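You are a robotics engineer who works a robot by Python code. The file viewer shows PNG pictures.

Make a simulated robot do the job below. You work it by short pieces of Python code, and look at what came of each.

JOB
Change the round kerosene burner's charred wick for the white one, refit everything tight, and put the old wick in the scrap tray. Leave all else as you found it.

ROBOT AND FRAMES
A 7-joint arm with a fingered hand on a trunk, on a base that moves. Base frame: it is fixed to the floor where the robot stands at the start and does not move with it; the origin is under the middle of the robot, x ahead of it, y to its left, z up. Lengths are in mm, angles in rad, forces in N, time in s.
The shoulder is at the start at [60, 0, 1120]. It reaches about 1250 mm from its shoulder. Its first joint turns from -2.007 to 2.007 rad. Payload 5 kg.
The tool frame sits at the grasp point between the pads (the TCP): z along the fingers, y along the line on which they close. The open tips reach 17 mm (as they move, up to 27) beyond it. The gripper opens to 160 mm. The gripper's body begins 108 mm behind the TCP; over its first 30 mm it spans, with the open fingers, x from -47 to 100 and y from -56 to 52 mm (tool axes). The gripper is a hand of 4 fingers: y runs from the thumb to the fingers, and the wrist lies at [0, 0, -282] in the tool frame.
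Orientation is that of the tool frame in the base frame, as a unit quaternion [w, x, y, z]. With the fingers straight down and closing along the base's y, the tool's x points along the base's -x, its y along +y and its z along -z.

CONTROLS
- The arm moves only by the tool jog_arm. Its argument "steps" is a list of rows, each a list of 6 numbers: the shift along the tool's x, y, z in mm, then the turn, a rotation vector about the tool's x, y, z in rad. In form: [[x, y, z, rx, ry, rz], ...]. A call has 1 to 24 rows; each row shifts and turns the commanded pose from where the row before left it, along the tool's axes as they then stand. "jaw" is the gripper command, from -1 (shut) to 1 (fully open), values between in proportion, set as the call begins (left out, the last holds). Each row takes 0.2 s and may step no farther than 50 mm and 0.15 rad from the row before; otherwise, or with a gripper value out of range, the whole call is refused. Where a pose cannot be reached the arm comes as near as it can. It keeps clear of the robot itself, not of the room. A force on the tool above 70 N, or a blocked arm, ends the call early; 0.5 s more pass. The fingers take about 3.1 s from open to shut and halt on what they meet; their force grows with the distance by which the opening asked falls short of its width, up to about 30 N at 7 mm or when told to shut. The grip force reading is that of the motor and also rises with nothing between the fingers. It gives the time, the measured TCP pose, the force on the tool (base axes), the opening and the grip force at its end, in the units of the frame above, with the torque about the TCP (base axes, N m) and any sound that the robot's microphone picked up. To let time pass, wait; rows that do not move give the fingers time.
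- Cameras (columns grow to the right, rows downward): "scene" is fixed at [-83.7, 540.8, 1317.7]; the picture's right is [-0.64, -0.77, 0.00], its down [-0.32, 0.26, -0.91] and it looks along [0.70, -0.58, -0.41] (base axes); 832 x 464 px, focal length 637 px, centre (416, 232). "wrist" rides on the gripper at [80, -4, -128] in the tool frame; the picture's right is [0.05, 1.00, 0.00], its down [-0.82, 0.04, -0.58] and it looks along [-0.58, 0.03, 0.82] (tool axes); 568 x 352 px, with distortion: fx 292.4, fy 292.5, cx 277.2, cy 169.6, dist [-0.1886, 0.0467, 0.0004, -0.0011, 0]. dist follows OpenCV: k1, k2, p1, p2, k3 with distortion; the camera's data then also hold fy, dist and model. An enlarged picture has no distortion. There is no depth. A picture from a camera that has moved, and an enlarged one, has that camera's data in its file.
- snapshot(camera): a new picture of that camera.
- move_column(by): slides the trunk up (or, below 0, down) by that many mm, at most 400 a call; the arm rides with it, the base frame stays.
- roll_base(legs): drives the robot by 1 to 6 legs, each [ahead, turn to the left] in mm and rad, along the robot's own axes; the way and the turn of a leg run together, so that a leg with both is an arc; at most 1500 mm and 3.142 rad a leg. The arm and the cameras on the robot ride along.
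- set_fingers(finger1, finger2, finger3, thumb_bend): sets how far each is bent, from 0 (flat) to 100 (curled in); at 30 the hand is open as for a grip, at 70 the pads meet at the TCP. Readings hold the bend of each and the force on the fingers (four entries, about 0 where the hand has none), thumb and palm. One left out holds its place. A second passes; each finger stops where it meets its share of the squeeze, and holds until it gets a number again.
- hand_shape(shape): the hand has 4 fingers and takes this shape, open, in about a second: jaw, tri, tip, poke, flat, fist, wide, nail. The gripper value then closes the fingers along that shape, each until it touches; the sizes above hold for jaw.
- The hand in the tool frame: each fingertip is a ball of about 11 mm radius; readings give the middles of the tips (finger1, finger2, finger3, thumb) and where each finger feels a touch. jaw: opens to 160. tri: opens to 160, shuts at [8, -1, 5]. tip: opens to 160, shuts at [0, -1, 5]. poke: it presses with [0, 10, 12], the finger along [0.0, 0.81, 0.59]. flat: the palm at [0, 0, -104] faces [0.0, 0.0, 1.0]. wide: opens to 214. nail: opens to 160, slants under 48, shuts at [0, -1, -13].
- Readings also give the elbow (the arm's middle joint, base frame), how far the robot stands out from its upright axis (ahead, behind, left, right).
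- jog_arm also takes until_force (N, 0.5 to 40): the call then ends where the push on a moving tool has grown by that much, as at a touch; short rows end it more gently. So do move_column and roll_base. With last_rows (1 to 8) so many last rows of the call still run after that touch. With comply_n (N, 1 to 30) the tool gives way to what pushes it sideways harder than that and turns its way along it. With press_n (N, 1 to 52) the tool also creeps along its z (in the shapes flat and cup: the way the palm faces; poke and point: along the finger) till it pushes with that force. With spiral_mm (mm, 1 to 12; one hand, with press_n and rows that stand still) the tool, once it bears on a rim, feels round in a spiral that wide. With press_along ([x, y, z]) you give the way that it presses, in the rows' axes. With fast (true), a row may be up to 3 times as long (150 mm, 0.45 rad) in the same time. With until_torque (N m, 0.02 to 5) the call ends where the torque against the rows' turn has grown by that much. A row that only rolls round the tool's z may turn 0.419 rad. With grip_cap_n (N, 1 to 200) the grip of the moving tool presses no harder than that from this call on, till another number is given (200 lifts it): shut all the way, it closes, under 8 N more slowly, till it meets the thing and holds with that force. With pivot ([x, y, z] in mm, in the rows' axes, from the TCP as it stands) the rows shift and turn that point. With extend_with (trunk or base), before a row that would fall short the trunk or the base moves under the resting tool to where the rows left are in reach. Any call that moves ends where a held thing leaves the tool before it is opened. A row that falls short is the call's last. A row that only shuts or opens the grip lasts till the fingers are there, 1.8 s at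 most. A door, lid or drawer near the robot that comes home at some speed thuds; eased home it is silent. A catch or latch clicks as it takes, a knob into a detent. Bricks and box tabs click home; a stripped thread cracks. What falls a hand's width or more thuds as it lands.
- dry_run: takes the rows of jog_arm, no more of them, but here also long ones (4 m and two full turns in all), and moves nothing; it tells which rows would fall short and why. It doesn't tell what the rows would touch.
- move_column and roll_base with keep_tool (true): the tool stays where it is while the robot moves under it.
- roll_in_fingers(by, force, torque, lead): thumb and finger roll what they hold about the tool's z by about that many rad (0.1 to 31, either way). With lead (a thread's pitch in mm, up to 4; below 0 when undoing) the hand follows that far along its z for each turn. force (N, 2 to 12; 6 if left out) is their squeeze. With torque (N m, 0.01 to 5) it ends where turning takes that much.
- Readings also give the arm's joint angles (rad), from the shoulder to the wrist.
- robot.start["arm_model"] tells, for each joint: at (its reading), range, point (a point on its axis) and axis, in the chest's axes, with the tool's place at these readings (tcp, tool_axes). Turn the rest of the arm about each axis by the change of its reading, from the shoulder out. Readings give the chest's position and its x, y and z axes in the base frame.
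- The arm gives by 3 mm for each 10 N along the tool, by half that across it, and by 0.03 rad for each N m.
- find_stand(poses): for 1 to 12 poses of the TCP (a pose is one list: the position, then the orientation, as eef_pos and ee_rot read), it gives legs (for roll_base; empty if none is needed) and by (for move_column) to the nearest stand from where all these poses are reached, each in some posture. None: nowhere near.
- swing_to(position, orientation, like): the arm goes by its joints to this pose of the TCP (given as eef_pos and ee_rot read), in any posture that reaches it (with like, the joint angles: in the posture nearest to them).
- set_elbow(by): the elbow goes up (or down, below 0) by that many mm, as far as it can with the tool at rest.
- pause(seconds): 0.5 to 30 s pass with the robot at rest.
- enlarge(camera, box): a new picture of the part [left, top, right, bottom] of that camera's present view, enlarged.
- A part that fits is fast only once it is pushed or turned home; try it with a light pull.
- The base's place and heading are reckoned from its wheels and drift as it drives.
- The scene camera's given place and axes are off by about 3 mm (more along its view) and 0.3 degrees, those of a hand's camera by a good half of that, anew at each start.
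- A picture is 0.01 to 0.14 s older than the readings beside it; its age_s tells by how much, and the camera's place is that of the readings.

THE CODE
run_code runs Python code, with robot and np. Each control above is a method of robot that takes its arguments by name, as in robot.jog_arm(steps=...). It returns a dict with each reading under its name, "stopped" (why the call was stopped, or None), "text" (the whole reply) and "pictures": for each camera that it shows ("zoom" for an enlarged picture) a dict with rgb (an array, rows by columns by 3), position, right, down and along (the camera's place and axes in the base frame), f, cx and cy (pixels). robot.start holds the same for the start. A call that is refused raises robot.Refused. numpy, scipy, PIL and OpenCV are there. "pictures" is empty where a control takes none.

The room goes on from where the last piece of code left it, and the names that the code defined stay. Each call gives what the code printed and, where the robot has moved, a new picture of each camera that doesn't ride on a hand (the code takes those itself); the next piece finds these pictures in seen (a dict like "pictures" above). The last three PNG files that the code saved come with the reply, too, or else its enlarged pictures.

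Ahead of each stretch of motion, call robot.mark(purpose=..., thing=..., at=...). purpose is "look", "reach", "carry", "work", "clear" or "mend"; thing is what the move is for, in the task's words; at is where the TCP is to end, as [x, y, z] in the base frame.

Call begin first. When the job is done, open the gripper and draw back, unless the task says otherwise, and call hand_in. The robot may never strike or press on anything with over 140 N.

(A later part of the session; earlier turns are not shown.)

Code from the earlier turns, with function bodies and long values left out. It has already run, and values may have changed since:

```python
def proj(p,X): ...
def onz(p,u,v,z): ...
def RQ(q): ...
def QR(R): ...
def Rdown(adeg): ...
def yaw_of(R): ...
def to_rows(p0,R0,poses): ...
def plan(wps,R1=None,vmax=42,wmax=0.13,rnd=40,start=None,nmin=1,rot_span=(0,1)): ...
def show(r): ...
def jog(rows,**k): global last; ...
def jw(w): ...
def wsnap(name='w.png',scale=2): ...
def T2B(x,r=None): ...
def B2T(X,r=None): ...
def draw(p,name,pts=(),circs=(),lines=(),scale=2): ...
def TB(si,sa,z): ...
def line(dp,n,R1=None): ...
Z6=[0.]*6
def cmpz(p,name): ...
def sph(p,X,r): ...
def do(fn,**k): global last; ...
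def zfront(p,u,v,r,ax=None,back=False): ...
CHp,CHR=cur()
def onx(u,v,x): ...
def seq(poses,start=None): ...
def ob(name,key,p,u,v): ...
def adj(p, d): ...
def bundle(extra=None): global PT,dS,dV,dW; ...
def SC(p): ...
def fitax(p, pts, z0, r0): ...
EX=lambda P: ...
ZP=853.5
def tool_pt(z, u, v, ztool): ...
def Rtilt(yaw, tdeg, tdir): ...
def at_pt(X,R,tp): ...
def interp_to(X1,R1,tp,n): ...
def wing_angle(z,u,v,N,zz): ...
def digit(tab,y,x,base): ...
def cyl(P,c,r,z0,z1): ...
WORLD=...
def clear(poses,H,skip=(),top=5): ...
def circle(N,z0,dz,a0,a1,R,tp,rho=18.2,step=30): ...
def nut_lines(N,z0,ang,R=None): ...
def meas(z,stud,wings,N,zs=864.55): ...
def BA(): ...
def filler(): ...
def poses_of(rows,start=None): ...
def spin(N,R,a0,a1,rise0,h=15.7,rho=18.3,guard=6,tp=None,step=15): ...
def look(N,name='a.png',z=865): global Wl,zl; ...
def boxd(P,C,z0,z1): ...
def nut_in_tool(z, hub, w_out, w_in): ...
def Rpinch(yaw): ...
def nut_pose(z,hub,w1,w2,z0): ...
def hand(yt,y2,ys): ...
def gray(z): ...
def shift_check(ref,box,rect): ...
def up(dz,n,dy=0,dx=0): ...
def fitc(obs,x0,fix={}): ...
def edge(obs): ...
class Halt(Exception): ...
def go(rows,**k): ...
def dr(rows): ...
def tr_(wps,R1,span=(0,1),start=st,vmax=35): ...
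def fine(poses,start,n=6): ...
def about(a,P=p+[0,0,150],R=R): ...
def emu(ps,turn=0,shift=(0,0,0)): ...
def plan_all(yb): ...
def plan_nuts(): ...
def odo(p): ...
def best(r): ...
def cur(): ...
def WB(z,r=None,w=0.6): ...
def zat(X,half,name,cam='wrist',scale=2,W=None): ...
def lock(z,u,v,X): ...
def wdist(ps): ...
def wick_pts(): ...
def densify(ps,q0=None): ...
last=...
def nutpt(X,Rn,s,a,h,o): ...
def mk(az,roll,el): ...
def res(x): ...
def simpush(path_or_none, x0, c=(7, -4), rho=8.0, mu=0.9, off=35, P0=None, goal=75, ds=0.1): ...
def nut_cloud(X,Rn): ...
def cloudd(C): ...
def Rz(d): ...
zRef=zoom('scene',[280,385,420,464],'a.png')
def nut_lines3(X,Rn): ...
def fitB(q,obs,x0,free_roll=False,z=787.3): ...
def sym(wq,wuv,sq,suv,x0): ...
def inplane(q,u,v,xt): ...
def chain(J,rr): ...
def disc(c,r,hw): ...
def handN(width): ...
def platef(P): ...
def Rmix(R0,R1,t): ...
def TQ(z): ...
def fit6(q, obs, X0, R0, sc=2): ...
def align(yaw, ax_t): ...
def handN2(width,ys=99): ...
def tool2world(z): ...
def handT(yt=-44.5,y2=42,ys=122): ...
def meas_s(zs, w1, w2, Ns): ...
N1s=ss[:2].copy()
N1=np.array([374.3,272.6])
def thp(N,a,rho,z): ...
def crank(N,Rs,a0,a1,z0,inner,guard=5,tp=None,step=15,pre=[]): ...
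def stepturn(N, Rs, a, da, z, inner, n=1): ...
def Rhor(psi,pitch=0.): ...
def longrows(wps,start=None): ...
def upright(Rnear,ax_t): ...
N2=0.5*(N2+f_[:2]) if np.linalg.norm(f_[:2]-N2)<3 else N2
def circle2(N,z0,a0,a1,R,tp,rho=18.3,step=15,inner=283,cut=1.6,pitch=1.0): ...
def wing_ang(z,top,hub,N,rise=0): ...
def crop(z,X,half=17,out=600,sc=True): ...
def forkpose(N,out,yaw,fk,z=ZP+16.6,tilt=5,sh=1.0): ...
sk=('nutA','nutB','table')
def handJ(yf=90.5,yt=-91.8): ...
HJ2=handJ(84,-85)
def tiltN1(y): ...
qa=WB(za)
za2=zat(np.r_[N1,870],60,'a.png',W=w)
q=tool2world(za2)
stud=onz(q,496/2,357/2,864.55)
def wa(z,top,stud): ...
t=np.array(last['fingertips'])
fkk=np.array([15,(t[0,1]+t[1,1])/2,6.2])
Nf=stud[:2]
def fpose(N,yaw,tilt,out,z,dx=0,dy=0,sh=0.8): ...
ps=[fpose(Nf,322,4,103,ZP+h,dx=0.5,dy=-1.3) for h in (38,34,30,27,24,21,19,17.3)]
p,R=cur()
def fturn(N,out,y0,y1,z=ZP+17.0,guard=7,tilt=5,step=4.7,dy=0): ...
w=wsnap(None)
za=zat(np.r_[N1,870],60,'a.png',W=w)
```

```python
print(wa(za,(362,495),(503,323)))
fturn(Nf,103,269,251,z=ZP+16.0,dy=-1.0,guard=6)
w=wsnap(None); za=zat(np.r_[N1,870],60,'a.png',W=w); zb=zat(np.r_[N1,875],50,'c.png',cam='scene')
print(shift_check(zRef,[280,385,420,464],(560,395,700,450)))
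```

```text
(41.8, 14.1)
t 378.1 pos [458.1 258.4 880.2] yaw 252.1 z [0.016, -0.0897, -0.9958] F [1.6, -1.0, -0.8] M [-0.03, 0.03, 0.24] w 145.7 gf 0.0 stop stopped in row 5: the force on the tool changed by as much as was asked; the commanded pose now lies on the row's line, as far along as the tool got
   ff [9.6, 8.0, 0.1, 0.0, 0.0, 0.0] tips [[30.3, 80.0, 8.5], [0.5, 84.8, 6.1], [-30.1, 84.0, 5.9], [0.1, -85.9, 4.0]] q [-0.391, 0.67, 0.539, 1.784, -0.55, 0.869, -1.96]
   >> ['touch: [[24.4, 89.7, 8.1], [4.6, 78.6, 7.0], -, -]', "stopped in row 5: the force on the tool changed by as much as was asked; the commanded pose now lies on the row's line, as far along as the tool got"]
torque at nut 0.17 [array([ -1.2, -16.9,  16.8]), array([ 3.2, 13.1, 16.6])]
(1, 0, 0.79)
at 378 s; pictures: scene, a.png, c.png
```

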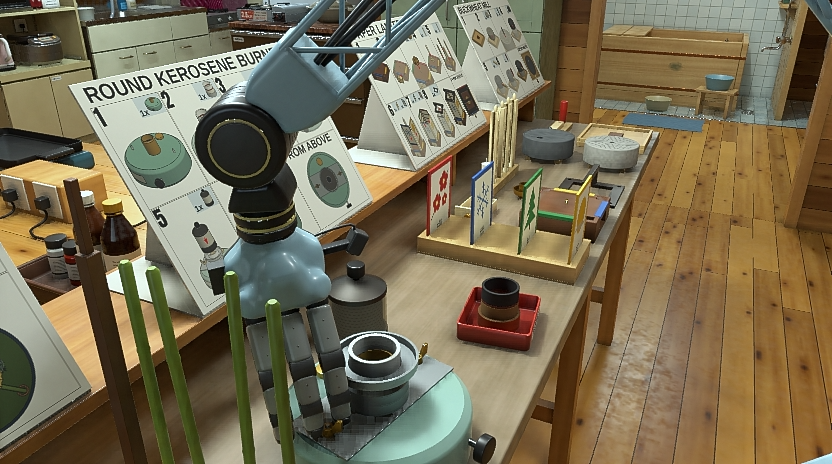

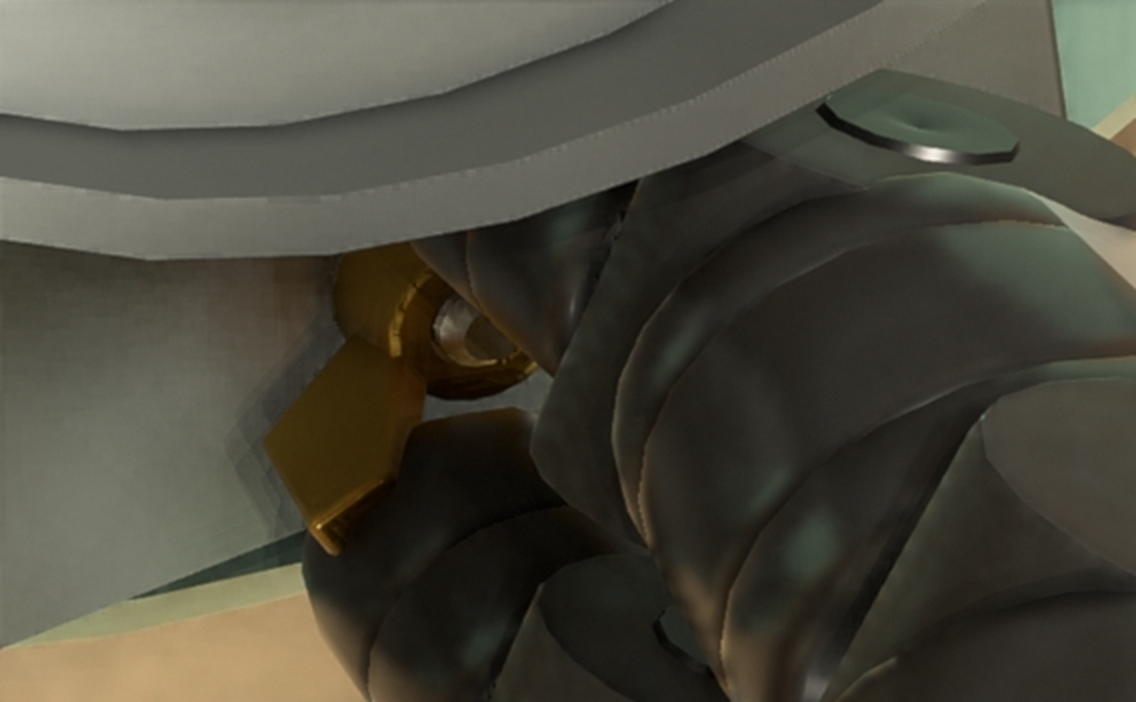

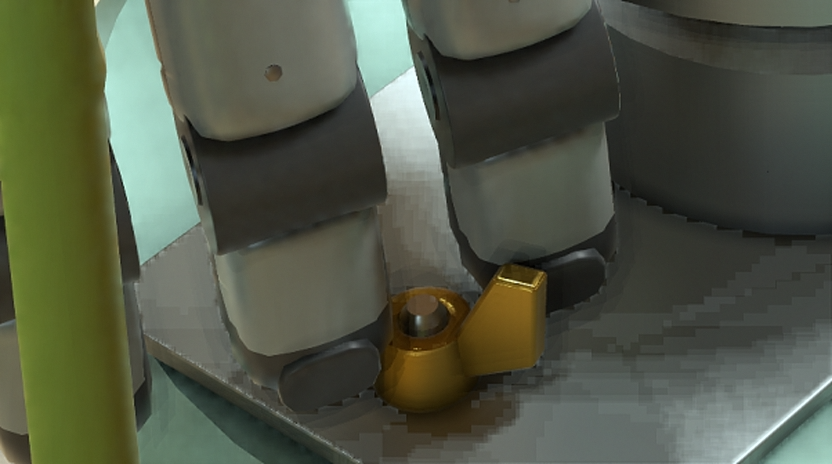

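```python
print(wa(za,(362,517),(492,337)))
WORLD['nutA']=cloudd(nut_cloud(np.r_[Nf,ZP],Rz(209)))
p,R=cur()
robot.mark(purpose='clear',thing='wing nut (left stud)',at=fpose(Nf,278,5,103,ZP+90)[0].round(1).tolist())
ps=[fpose(Nf,y,5,103,ZP+h,dy=-0.5) for y,h in ((258,16.3),(264,16.6),(270,17),(276,19),(278,26),(278,34))]
print(clear(ps[3:],HJ2,skip=('table','plate','tank'),top=3))
jog(seq(ps),until_force=8)
p,R=cur()
q2=fpose(N2,166,5,283,ZP+41,sh=2.3)
mid=0.5*(p+q2[0]); mid[2]=958
rows=plan([p+[-1,4,62],mid+[12,0,0],q2[0]+[1,-4,54],q2[0]],q2[1],vmax=36,wmax=0.147,rnd=22,rot_span=(0.12,0.84))
print(len(rows),clear(densify(poses_of(rows)),HJ2,top=6)); print(dr(rows[:24]))
```

```text
(31.0, 13.7)
[(('f1', 'nutA'), 1.1), (('f2', 'nutA'), 2.1), (('f1', 'collar'), 4.4)]
t 380.7 pos [454.8 297.7 893.1] yaw 277.0 z [0.0208, -0.0851, -0.9962] F [0.6, -0.1, -0.6] M [-0.01, 0.0, -0.01] w 146.4 gf 0.0 stop None
   ff [0.0, 0.0, 0.0, 0.0, 0.0, 0.0] tips [[30.4, 84.4, 6.2], [-0.7, 82.7, 7.1], [-30.1, 84.0, 5.9], [0.1, -85.9, 4.0]] q [-0.375, 0.705, 0.651, 1.74, -0.62, 0.937, -2.299]
21 [(('f1', 'collar'), 5.2), (('f2', 'nutA'), 8.8), (('f1', 'nutA'), 9.1), (('thumb', 'shelf'), 12.2), (('thumb', 'sheet'), 12.3), (('f2', 'nutB'), 13.0)]
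every row is in reach
at 381 s; pictures: scene
```

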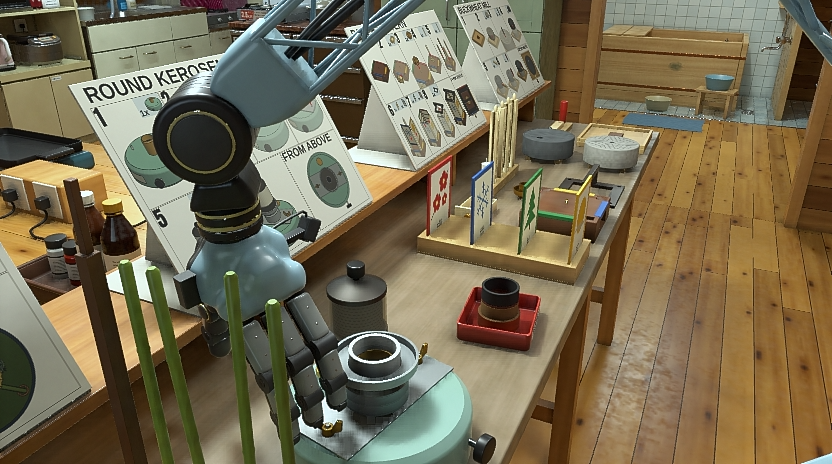

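```python
robot.mark(purpose='reach',thing='wing nut (right stud)',at=(q2[0]-[0,0,24]).round(1).tolist())
go(rows+[Z6])
w=wsnap(None); za2=zat(np.r_[N2,868],60,'a.png',W=w); zb=zat(np.r_[N1,868],32,'c.png',cam='scene')
p,R=cur(); print([(p+R@np.array(t)-np.r_[N2,ZP]).round(1) for t in last['fingertips']])
```

```text
t 385.5 pos [403.7  30.7 895.2] yaw 166.4 z [-0.024, 0.0854, -0.9961] F [-0.4, 0.2, -0.4] M [-0.02, 0.02, -0.01] w 146.0 gf 0.1 stop None
   ff [0.0, 0.0, 0.1, 0.1, 0.0, 0.0] tips [[30.3, 82.4, 5.8], [-0.7, 82.7, 7.1], [-30.1, 84.0, 5.9], [0.1, -85.9, 4.0]] q [-0.089, 0.452, 0.328, 2.063, -0.087, 0.672, -1.222]
[array([-14.2,   0.2,  42.1]), array([15.9, -6.6, 39.4]), array([ 44.8, -12.3,  39.4]), array([ -24.5, -170. ,   29.5])]
at 386 s; pictures: scene, a.png, c.png
```

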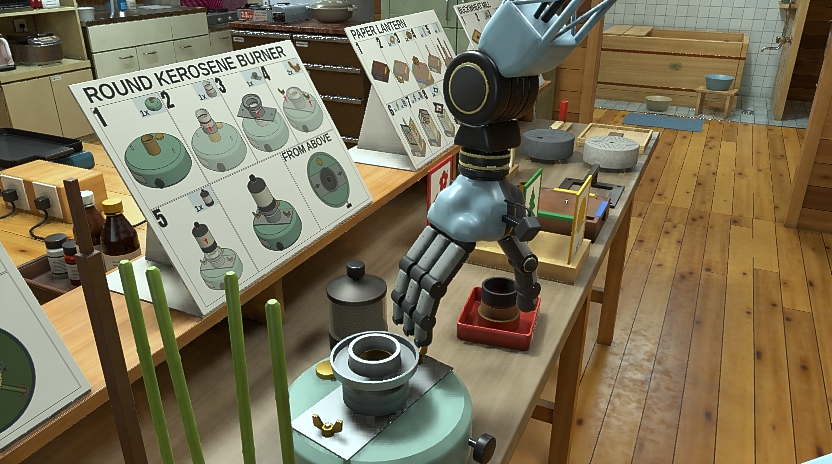

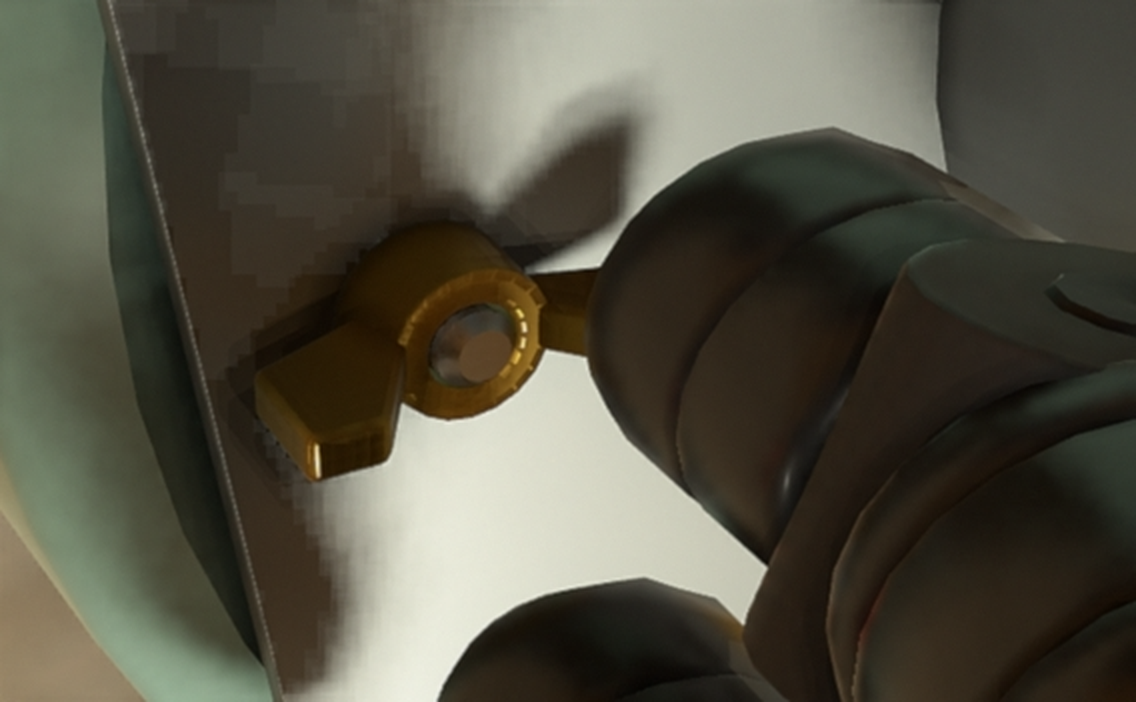

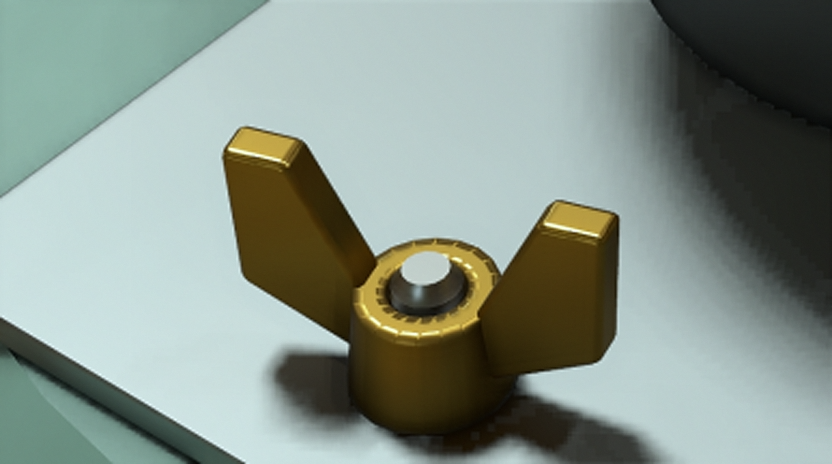

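```python
print(meas_s(zb,(580,219),(264,145),N1s))
q=tool2world(za2); stud=onz(q,485/2,355/2,864.55); print(stud,N2, wa(za2,(351,458),(485,355)))
Ng=0.5*(stud[:2]+N2)
t=np.array(last['fingertips']); fkk=np.array([15,(t[0,1]+t[1,1])/2,6.4])
ps=[fpose(Ng,y,5,283,ZP+h,dy=-0.8) for y,h in ((166,36),(166,31),(166,27),(165,24),(164,21),(163,18.5),(162,17))]
print(clear(ps,HJ2,skip=('table','plate','tank'),top=3))
jog(seq(ps),until_force=3.5)
p,R=cur(); print([(p+R@np.array(t)-np.r_[Ng,ZP]).round(1) for t in last['fingertips']])
if not last['stopped']:
    robot.mark(purpose='work',thing='wing nut (right stud)',at=fpose(Ng,95,5,283,ZP+16.3)[0].round(1).tolist())
    fturn(Ng,283,162,122,z=ZP+16.5,dy=-0.8,guard=6)
w=wsnap(None); za=zat(np.r_[N2,870],60,'a.png',W=w)
print(shift_check(zRef,[280,385,420,464],(360,405,470,462)))
```

```text
(np.float64(211.7), np.float64(-0.18), array([-0.2, -0.4,  0.8,  0.3]))
[408.11 118.9  864.55] [408.6  120.33] (277.3, 13.8)
[(('f2', 'nutB'), 1.1), (('f1', 'nutB'), 1.4), (('f1', 'collar'), 6.4)]
t 387.4 pos [395.   32.5 868.4] yaw 161.4 z [-0.0127, 0.0831, -0.9965] F [-0.8, -0.8, 0.3] M [-0.03, 0.0, -0.01] w 146.0 gf 0.0 stop None
   ff [0.0, 0.0, 0.0, 0.0, 0.0, 0.0] tips [[30.3, 82.4, 5.8], [-0.7, 82.7, 7.1], [-30.1, 84.0, 5.9], [0.1, -85.9, 4.0]] q [-0.117, 0.471, 0.298, 2.101, -0.086, 0.599, -1.136]
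[array([-14.6,   3.4,  17.2]), array([14.9, -6. , 14.7]), array([ 43.2, -14.1,  14.9]), array([ -39.5, -165.3,    5.1])]
t 390.4 pos [343.9  59.4 873.5] yaw 122.4 z [-0.0189, 0.0857, -0.9961] F [-2.1, -0.3, -0.1] M [-0.06, 0.05, 0.2] w 145.9 gf 0.0 stop None
   ff [6.5, 4.8, 0.1, 0.0, 0.0, 0.1] tips [[29.6, 81.2, 7.1], [0.2, 84.9, 6.2], [-30.1, 84.0, 5.9], [0.1, -85.9, 4.0]] q [-0.309, 0.386, 0.127, 2.218, 0.077, 0.555, -0.552]
   >> ['touch: [[24.1, 91.2, 6.2], [6.0, 78.4, 5.8], -, -]']
torque at nut 0.10 [array([-10.7,  11. ,  17.3]), array([  8.2, -11.8,  15.8])]
(0, 0, 0.99)
at 391 s; pictures: scene, a.png
```

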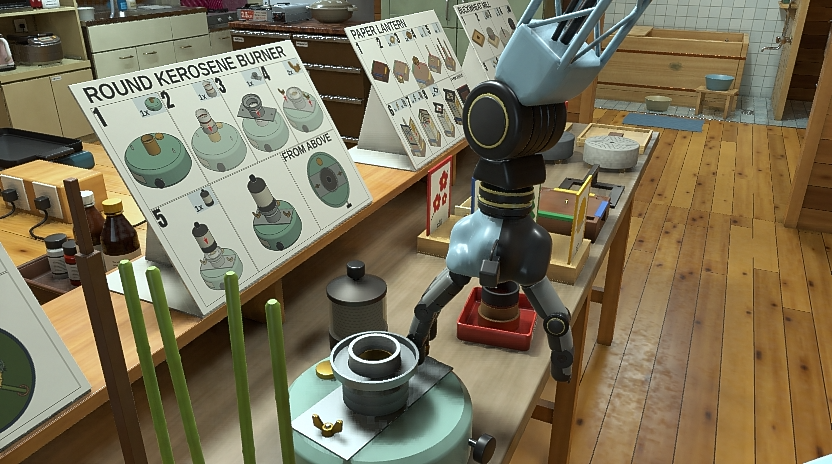

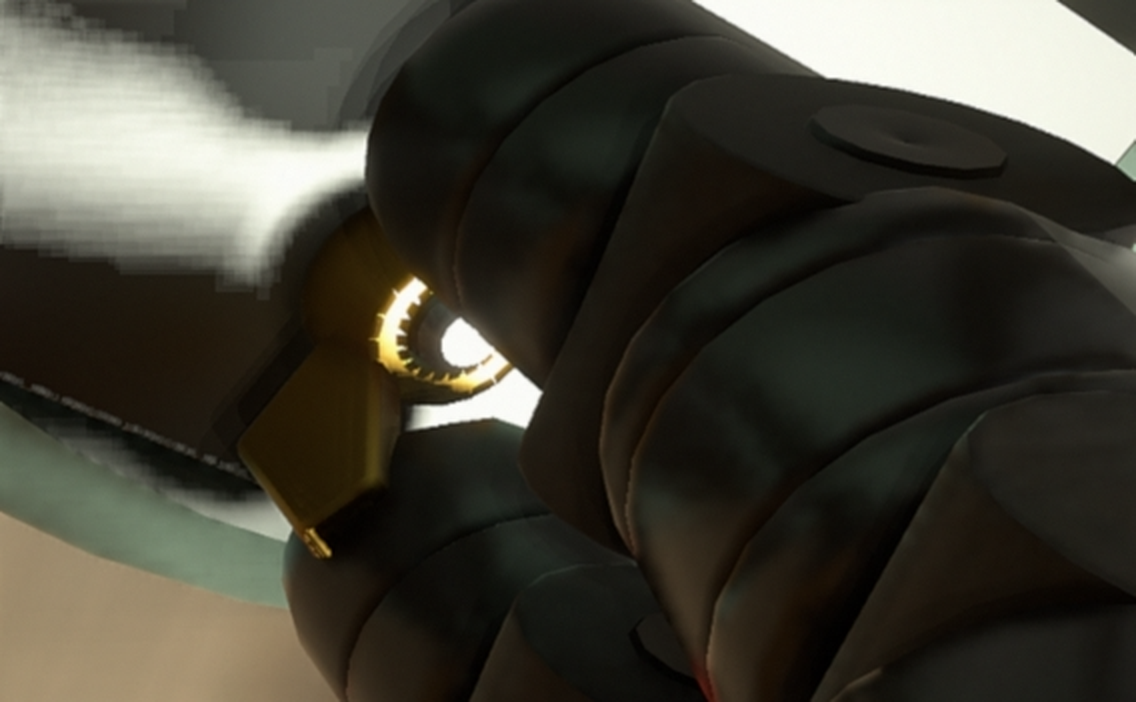

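```python
print(cur())
print(Ng,fkk,ZP)
```

```text
(array([345.16,  61.59, 872.98]), array([[-0.54,  0.84, -0.02],
       [ 0.84,  0.54,  0.09],
       [ 0.08,  0.03, -1.  ]]))
[408.36 119.62] [15.   82.55  6.4 ] 853.5
at 391 s; pictures: none, as the robot has not moved
```

```python
fturn(Ng,283,122,110,z=ZP+16.2,dy=-1.0,guard=6)
print(last['text'])
za=zat(np.r_[Ng,866],45,'za',cam='wrist')
```

```text
t 391.9 pos [333.3  72.7 875.3] yaw 110.3 z [-0.0226, 0.0864, -0.996] F [-4.1, -1.1, 1.7] M [0.02, -0.07, 0.32] w 146.3 gf 0.1 stop None
   ff [10.3, 6.2, 0.0, 0.0, 0.1, 0.1] tips [[29.6, 81.2, 7.1], [0.2, 84.9, 6.2], [-30.1, 84.0, 5.9], [0.1, -85.9, 4.0]] q [-0.377, 0.37, 0.084, 2.238, 0.113, 0.552, -0.344]
   >> ['touch: [[23.8, 90.8, 6.9], [5.5, 78.5, 5.3], -, -]']
torque at nut 0.22 [array([-8.5, 12.9, 17.6]), array([  5.2, -13.3,  15.9])]
time: 391.9
eef_pos: [333.3, 72.7, 875.3]
ee_rot: [-0.034, 0.571, 0.82, 0.029]
wrist_force: [-4.1, -1.1, 1.7]
moment: [0.02, -0.07, 0.32]
grip_width: 146.3
grasp_force: 0.1
shape: jaw
bend: [35.0, 33.0, 33.0, 34.0]
finger forces: [10.3, 6.2, 0.0, 0.0, 0.1, 0.1]
fingertips: [[29.6, 81.2, 7.1], [0.2, 84.9, 6.2], [-30.1, 84.0, 5.9], [0.1, -85.9, 4.0]]
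touch: [[23.8, 90.8, 6.9], [5.5, 78.5, 5.3], -, -]
joint angles: [-0.377, 0.37, 0.084, 2.238, 0.113, 0.552, -0.344]
elbow: [66.1, 8.1, 1530.7]
joints allow a turn about the tool's z of: [0.873, -3.665]
trunk travel left (down, up): [-436.0, 554.0]
robot x, y, heading: [-204.1, 17.6, -0.345]
stands out: [592.0, 310.0, 350.0, 350.0]
chest position: [-205.5, 19.0, 1079.4]
chest axes: [[0.9399, -0.3414, 0.0002], [0.3414, 0.9399, 0.0], [-0.0002, 0.0001, 1.0]]
Traceback (most recent call last):
  File "code206", line 3, in <module>
    za=zat(np.r_[Ng,866],45,'za',cam='wrist')
  File "code106", line 18, in zat
    if name: sv(z,name,scale if cam=='wrist' else 1)
             ~~^^^^^^^^^^^^^^^^^^^^^^^^^^^^^^^^^^^^^
  File "code1", line 7, in sv
    im.save(name)
    ~~~~~~~^^^^^^
ValueError: unknown file extension:
at 392 s; pictures: scene, 804_zoom.png
```

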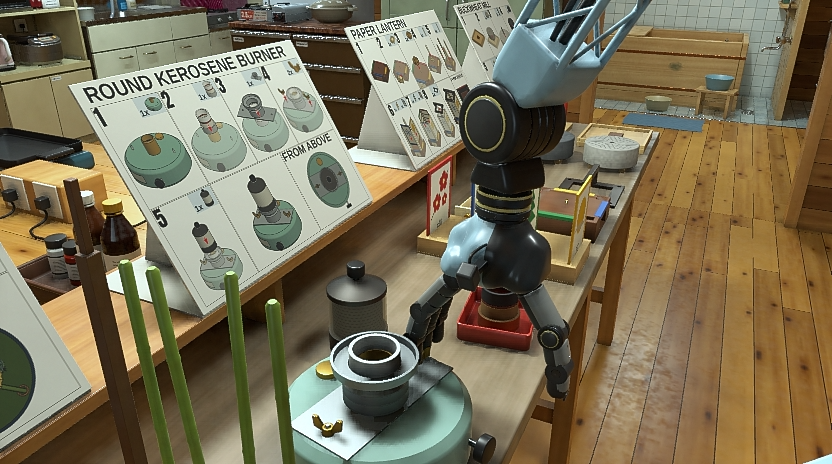

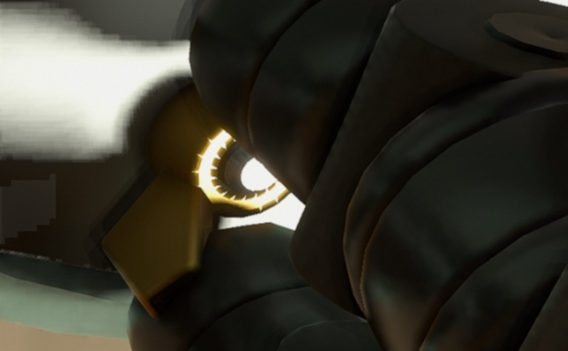

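```python
za=zat(np.r_[Ng,866],45,'za.png',cam='wrist')
print(shift_check(zRef,[280,385,420,464],(360,405,470,462)))
```

```text
(0, 0, 0.99)
at 392 s; pictures: za.png
```

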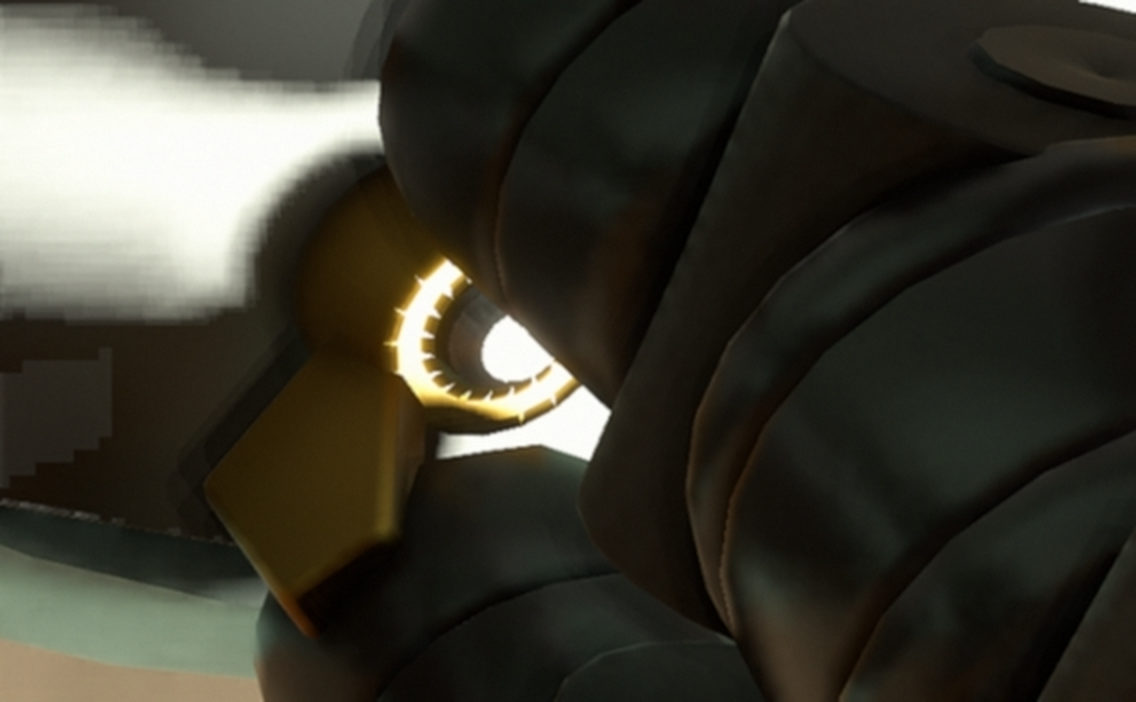

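```python
print(wa(za,(395,540),(520,350)))
```

```text
(241.3, 10.9)
at 392 s; pictures: none, as the robot has not moved
```

```python
fturn(Ng,283,110,104,z=ZP+16.2,dy=-1.2,guard=5)
za=zat(np.r_[Ng,866],45,'za.png',cam='wrist')
print(shift_check(zRef,[280,385,420,464],(360,405,470,462)))
```

```text
t 393.1 pos [328.1  81.8 874.7] yaw 104.3 z [-0.0158, 0.0806, -0.9966] F [-6.7, 1.6, 3.0] M [0.16, -0.18, 0.55] w 145.4 gf 0.1 stop None
   ff [13.4, 7.1, 0.0, 0.0, 0.1, 0.0] tips [[29.8, 82.2, 7.5], [-0.4, 84.2, 5.8], [-30.1, 84.0, 5.9], [0.1, -85.9, 4.0]] q [-0.421, 0.363, 0.058, 2.251, 0.124, 0.538, -0.23]
   >> ['touch: [[23.9, 92.1, 7.0], [6.8, 78.8, 5.1], -, -]']
torque at nut 0.19 [array([-7. , 14.9, 16.2]), array([  2.5, -13.9,  15.4])]
(0, 0, 0.99)
at 393 s; pictures: scene, za.png
```

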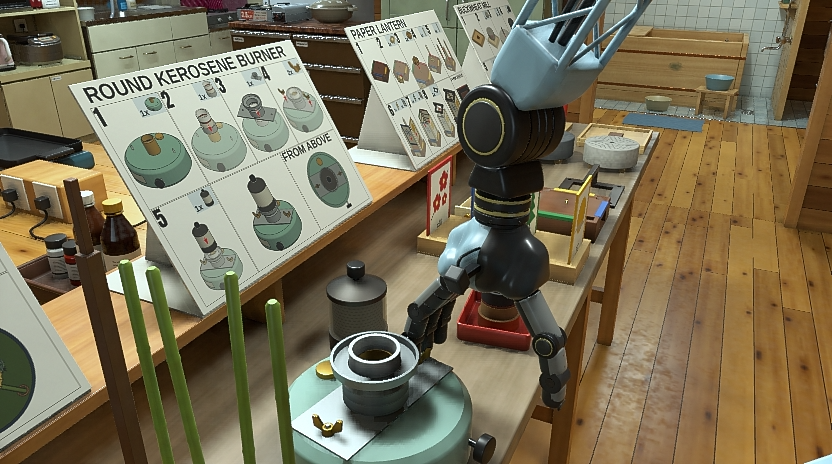

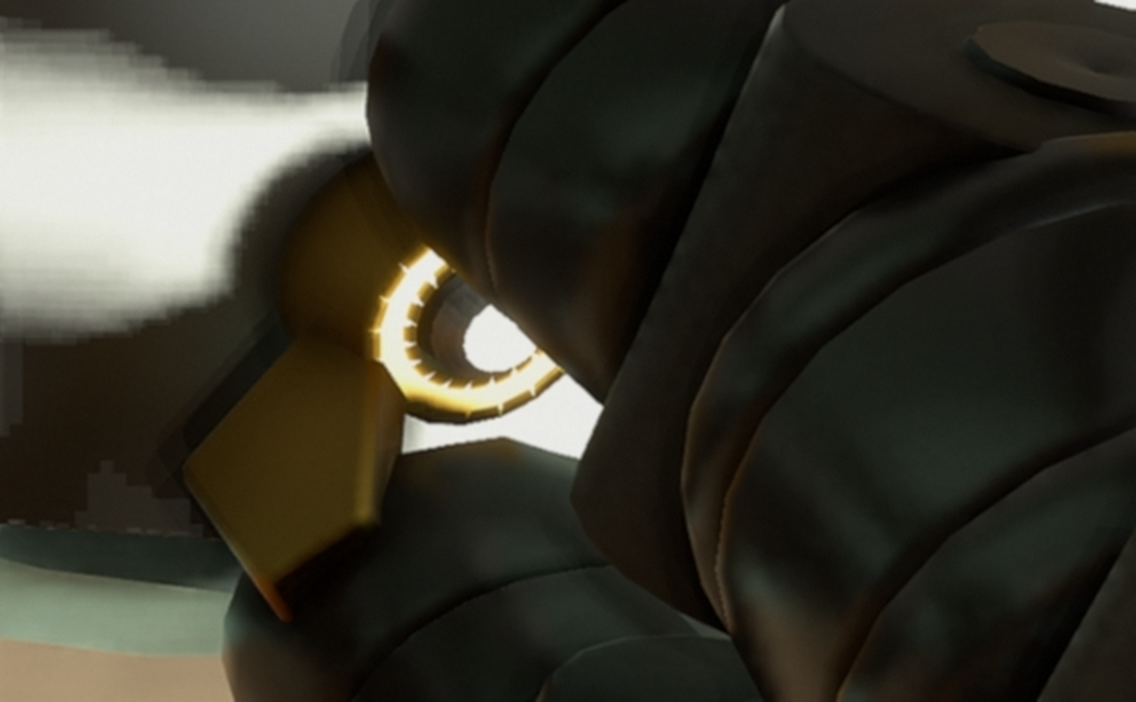

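```python
print(wa(za,(370,522),(500,338)))
ps=[fpose(Ng,y,5,283,ZP+h,dy=-0.6) for y,h in [(110,16.3),(117,16.5),(123,17.5),(127,21),(128,27),(128,35),(128,47)]]
for p_,R_ in ps: print(p_.round(1))
print(robot.dry_run(steps=seq(ps))['text'])
print({k:v for k,v in WORLD.items()} if isinstance(WORLD,dict) else WORLD)
```

```text
(233.0, 10.8)
[335.6  75.9 874. ]
[341.4  67.3 873.4]
[347.1  60.6 873.7]
[351.2  56.4 876.7]
[352.3  55.5 882.6]
[352.3  55.5 890.6]
[352.3  55.5 902.6]
every row is in reach
fingertips at the last pose, as now bent (base frame): [[402.0, 125.0, 901.0], [422.0, 102.0, 899.0], [440.0, 78.0, 897.0], [285.0, 0.0, 896.0]]
{'wick': <function <lambda> at 0x7f42bacff240>, 'tank': <function <lambda> at 0x7f42bacf2520>, 'filler': <function <lambda> at 0x7f42bacfd9e0>, 'chimney': <function <lambda> at 0x7f42baa5d080>, 'sticks': <function <lambda> at 0x7f42bacf2ca0>, 'shelf': <function <lambda> at 0x7f42bacfd440>, 'sheet': <function <lambda> at 0x7f42bacf2660>, 'table': <function <lambda> at 0x7f42bacf2de0>, 'robot': <function <lambda> at 0x7f42bacfd3a0>, 'tray': <function <lambda> at 0x7f42baa5ff60>, 'cards': <function <lambda> at 0x7f42bacdae80>, 'newwick': <function <lambda> at 0x7f42bacda340>, 'oldwick': <function <lambda> at 0x7f42bacf27a0>, 'collar': <function <lambda> at 0x7f42baa7ee80>, 'neck': <function <lambda> at 0x7f42baa7e7a0>, 'nutA': <function cloudd.<locals>.<lambda> at 0x7f42baa5d580>, 'nutB': <function cloudd.<locals>.<lambda> at 0x7f42bacfed40>, 'plate': <function platef at 0x7f42baa5eb60>, 'knob': <function <lambda> at 0x7f42bacf3560>}
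at 393 s; pictures: scene
```

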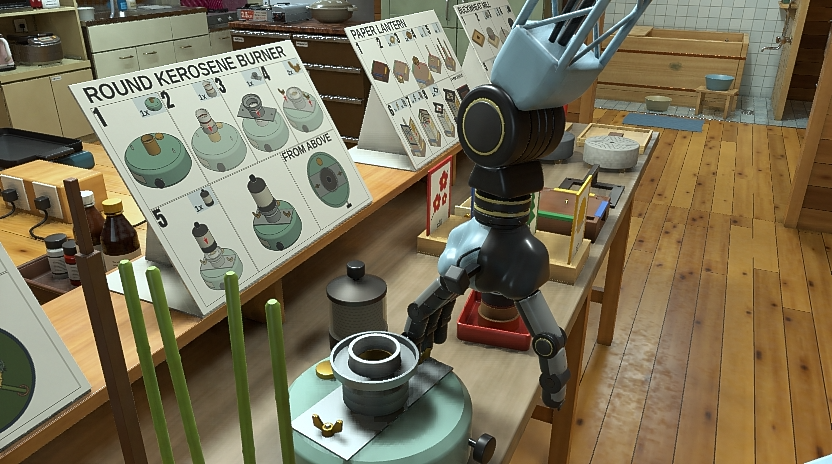

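```python
import linecache
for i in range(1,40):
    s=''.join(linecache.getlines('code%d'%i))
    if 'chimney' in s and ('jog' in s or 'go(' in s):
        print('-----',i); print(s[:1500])
S=robot.snapshot(camera='scene')['pictures']['scene']
zc=zat(np.r_[CHp[:2],870],75,'zc.png',cam='scene')
print(CHp, proj(SC(zc),np.r_[CHp[:2],912]))
```

```text
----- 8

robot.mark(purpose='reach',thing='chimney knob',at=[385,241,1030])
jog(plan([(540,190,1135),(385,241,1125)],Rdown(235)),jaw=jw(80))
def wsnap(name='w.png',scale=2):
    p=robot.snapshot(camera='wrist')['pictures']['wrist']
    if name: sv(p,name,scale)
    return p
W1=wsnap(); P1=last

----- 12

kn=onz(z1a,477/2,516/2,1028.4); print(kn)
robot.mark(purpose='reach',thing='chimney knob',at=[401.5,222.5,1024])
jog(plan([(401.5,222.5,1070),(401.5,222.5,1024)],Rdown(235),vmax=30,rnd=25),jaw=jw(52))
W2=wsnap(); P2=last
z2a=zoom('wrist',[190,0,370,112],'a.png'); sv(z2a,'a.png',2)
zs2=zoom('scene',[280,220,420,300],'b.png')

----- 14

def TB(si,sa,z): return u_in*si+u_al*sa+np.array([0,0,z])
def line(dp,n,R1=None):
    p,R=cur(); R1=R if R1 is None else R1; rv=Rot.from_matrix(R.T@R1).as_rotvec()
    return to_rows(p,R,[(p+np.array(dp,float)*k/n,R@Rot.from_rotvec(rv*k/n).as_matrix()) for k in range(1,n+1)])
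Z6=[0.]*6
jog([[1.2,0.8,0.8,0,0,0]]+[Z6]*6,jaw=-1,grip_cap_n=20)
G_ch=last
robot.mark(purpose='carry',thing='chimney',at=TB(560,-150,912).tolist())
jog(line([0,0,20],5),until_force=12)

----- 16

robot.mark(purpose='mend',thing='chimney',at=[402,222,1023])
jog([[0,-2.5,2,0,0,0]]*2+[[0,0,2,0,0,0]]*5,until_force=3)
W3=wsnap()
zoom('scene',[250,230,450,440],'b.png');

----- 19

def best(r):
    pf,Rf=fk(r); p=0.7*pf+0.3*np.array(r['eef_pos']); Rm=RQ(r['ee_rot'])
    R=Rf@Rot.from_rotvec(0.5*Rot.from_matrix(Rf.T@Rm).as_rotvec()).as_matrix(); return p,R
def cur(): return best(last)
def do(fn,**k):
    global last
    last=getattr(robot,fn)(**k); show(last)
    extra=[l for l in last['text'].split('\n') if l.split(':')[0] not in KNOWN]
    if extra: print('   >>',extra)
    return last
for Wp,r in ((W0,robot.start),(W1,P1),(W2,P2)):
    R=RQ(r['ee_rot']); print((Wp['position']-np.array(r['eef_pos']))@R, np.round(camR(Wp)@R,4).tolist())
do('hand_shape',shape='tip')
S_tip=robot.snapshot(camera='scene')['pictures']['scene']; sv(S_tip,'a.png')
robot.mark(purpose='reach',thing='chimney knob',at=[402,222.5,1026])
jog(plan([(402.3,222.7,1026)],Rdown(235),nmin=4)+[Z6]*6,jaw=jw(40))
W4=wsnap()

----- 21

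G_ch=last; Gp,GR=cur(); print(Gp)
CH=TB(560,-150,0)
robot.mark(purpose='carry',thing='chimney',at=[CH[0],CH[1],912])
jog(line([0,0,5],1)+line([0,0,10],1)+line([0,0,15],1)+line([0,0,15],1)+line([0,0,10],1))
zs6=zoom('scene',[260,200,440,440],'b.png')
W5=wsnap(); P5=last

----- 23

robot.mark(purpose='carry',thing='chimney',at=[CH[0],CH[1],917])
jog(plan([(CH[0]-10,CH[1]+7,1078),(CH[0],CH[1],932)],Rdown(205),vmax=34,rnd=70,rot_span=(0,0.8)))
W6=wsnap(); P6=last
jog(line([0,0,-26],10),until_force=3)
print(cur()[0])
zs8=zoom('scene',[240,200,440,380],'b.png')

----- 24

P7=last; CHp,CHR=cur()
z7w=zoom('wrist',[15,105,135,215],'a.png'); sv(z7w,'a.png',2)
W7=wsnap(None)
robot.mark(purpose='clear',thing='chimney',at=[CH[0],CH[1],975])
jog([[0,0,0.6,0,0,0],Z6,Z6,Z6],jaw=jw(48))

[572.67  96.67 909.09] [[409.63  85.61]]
at 393 s; pictures: zc.png
```

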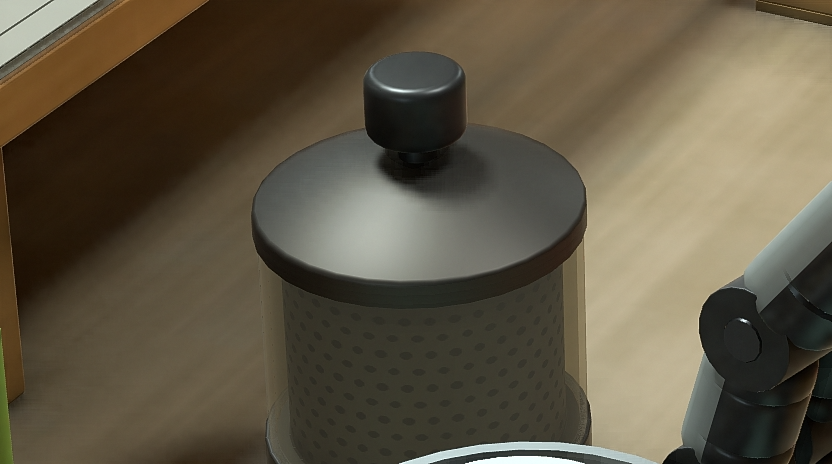

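```python
st=ps[3]
rows_a=seq(ps[:5])
st=ps[4]
hov=np.array([572.7,96.7,962.])
rows_b=plan([(st[0][0]+1,st[0][1]-4,975),(500,70,985),hov],Rdown(205),start=st,vmax=40,rnd=45,rot_span=(0.17,0.95))
PS=poses_of(rows_a+rows_b)
Hh=hand(-86,84,84)
print(len(rows_b),clear(PS,Hh,skip=('wick','nutA','nutB'),top=8))
print(clear(PS[8:],Hh,skip=('wick',),top=8))
print(robot.dry_run(steps=(rows_a+rows_b)[:24])['text'])
print(clear([(np.array([572.7,96.7,z]),Rdown(205)) for z in (962,940,920,909)],handT(-93,91,135),skip=('wick',),top=6))
print(clear([(np.array([572.7,96.7,z]),Rdown(205)) for z in (962,940,920,909)],handT(-35,33,122),skip=('wick',),top=6))
```

```text
15 [(('f1', 'collar'), 3.0), (('f2', 'plate'), 3.6), (('f2', 'tank'), 6.1), (('f1', 'plate'), 6.2), (('f1', 'tank'), 8.7), (('f3', 'tank'), 11.9), (('f1', 'neck'), 14.5), (('f3', 'plate'), 19.1)]
[(('f1', 'collar'), 37.5), (('f1', 'newwick'), 38.9), (('f2', 'collar'), 47.7), (('f1', 'neck'), 50.8), (('f2', 'newwick'), 57.3), (('f3', 'shelf'), 61.1), (('f2', 'neck'), 62.8), (('f3', 'sheet'), 64.9)]
every row is in reach
fingertips at the last pose, as now bent (base frame): [[516.0, 150.0, 954.0], [542.0, 164.0, 955.0], [570.0, 176.0, 955.0], [610.0, 8.0, 956.0]]
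[(('f2', 'chimney'), 41.0), (('thumb', 'chimney'), 42.1), (('f1', 'collar'), 45.0), (('f3', 'sheet'), 49.3), (('f3', 'shelf'), 50.1), (('f1', 'filler'), 53.0)]
[(('thumb', 'chimney'), 6.0), (('f2', 'chimney'), 7.5), (('f1', 'collar'), 45.5), (('f3', 'sheet'), 48.5), (('f3', 'shelf'), 49.9), (('f1', 'filler'), 52.1)]
at 393 s; pictures: scene
```

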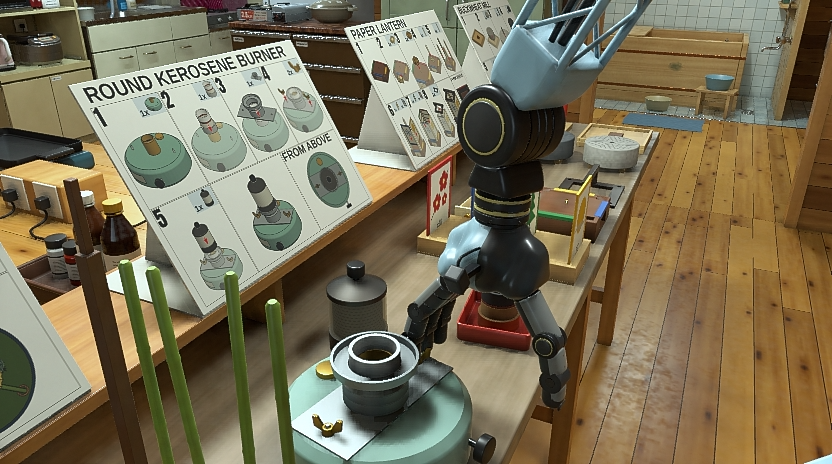

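```python
robot.mark(purpose='clear',thing='wing nut (right stud)',at=ps[-1][0].round(1).tolist())
jog(seq(ps),until_force=10)
za=zat(np.r_[Ng,866],60,'za.png',cam='wrist')
print(shift_check(zRef,[280,385,420,464],(360,405,470,462)))
```

```text
t 396.0 pos [353.8  51.2 902.4] yaw 126.7 z [-0.0239, 0.0858, -0.996] F [-0.5, -0.3, -0.8] M [-0.02, -0.03, 0.03] w 146.4 gf 0.0 stop None
   ff [0.0, 0.0, 0.0, 0.0, 0.0, 0.1] tips [[29.6, 82.7, 5.0], [-0.5, 82.6, 5.9], [-30.1, 84.0, 5.9], [0.1, -85.9, 4.0]] q [-0.271, 0.349, 0.154, 2.182, 0.059, 0.635, -0.62]
(3, -5, 1.0)
at 396 s; pictures: scene, za.png
```

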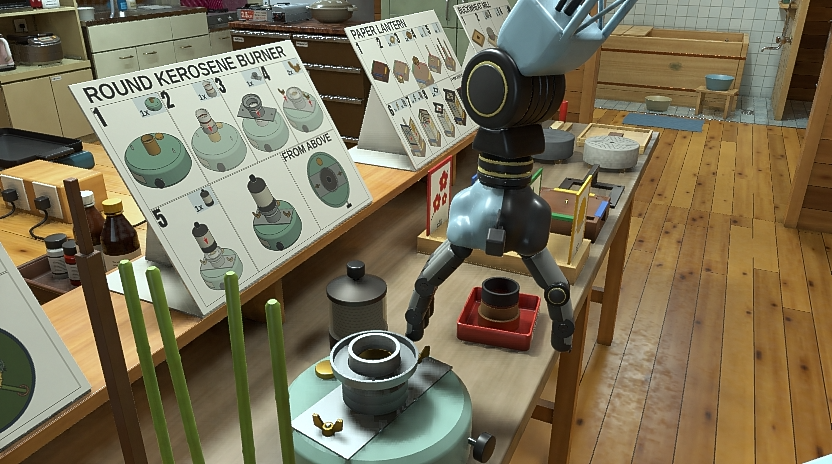

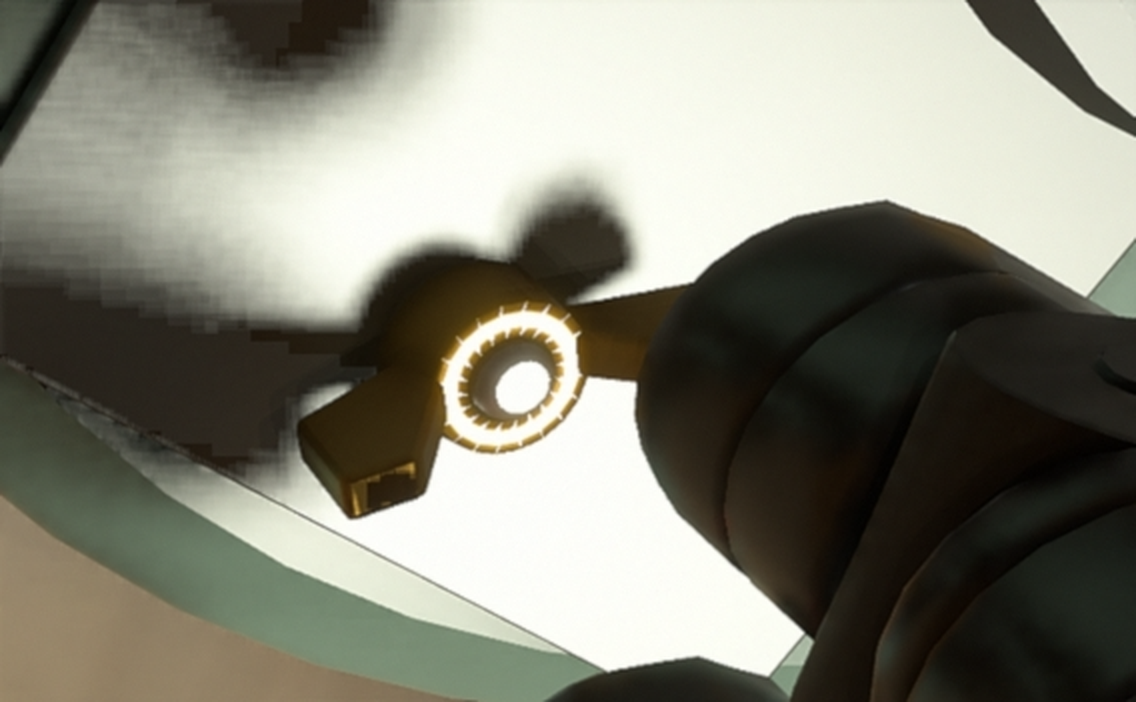

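```python
print(wa(za,(400,472),(522,388)))
p,R=cur()
robot.mark(purpose='reach',thing='chimney knob',at=[572.7,96.7,909])
rows_b=plan([(p[0]+1,p[1]-2,975),(500,70,985),hov],Rdown(205),vmax=40,rnd=45,rot_span=(0.12,0.95))
print(clear(poses_of(rows_b),Hh,skip=('wick',),top=4))
go(rows_b)
do('hand_shape',shape='tip')
Wk=wsnap('w.png')
zk=zat(np.r_[CHp[:2],912],50,'zk.png',cam='wrist')
print(proj(WB(zk),np.r_[CHp[:2],914])*2, cur()[0])
```

```text
(236.3, 12.6)
[(('f1', 'collar'), 8.0), (('f1', 'neck'), 21.9), (('f2', 'nutB'), 22.4), (('f1', 'nutB'), 23.3)]
t 399.5 pos [573.5  93.5 963.5] yaw 204.7 z [0.0, 0.0, -1.0] F [1.0, -0.1, 0.4] M [0.02, 0.02, 0.0] w 146.2 gf 0.0 stop None
   ff [0.0, 0.0, 0.0, 0.0, 0.0, 0.1] tips [[29.6, 82.7, 5.0], [-0.5, 82.6, 5.9], [-30.1, 84.0, 5.9], [0.1, -85.9, 4.0]] q [-0.227, 0.637, 0.368, 1.546, -0.255, 1.004, -1.684]
t 400.4 pos [573.4  93.4 963.2] yaw 204.6 z [0.002, 0.0004, -1.0] F [0.0, 0.5, -0.1] M [-0.03, 0.03, 0.01] w 159.3 gf 0.1 stop None
   ff [0.0, 0.1, 0.0, 0.1, 0.0, 0.1] tips [[29.8, 121.5, -12.3], [-0.8, 90.5, 5.3], [-30.5, 123.1, -14.0], [0.2, -92.0, 4.2]] q [-0.227, 0.637, 0.368, 1.548, -0.255, 1.002, -1.682]
[[565.71 369.3 ]] [574.7   96.76 963.08]
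at 400 s; pictures: scene, w.png, zk.png
```

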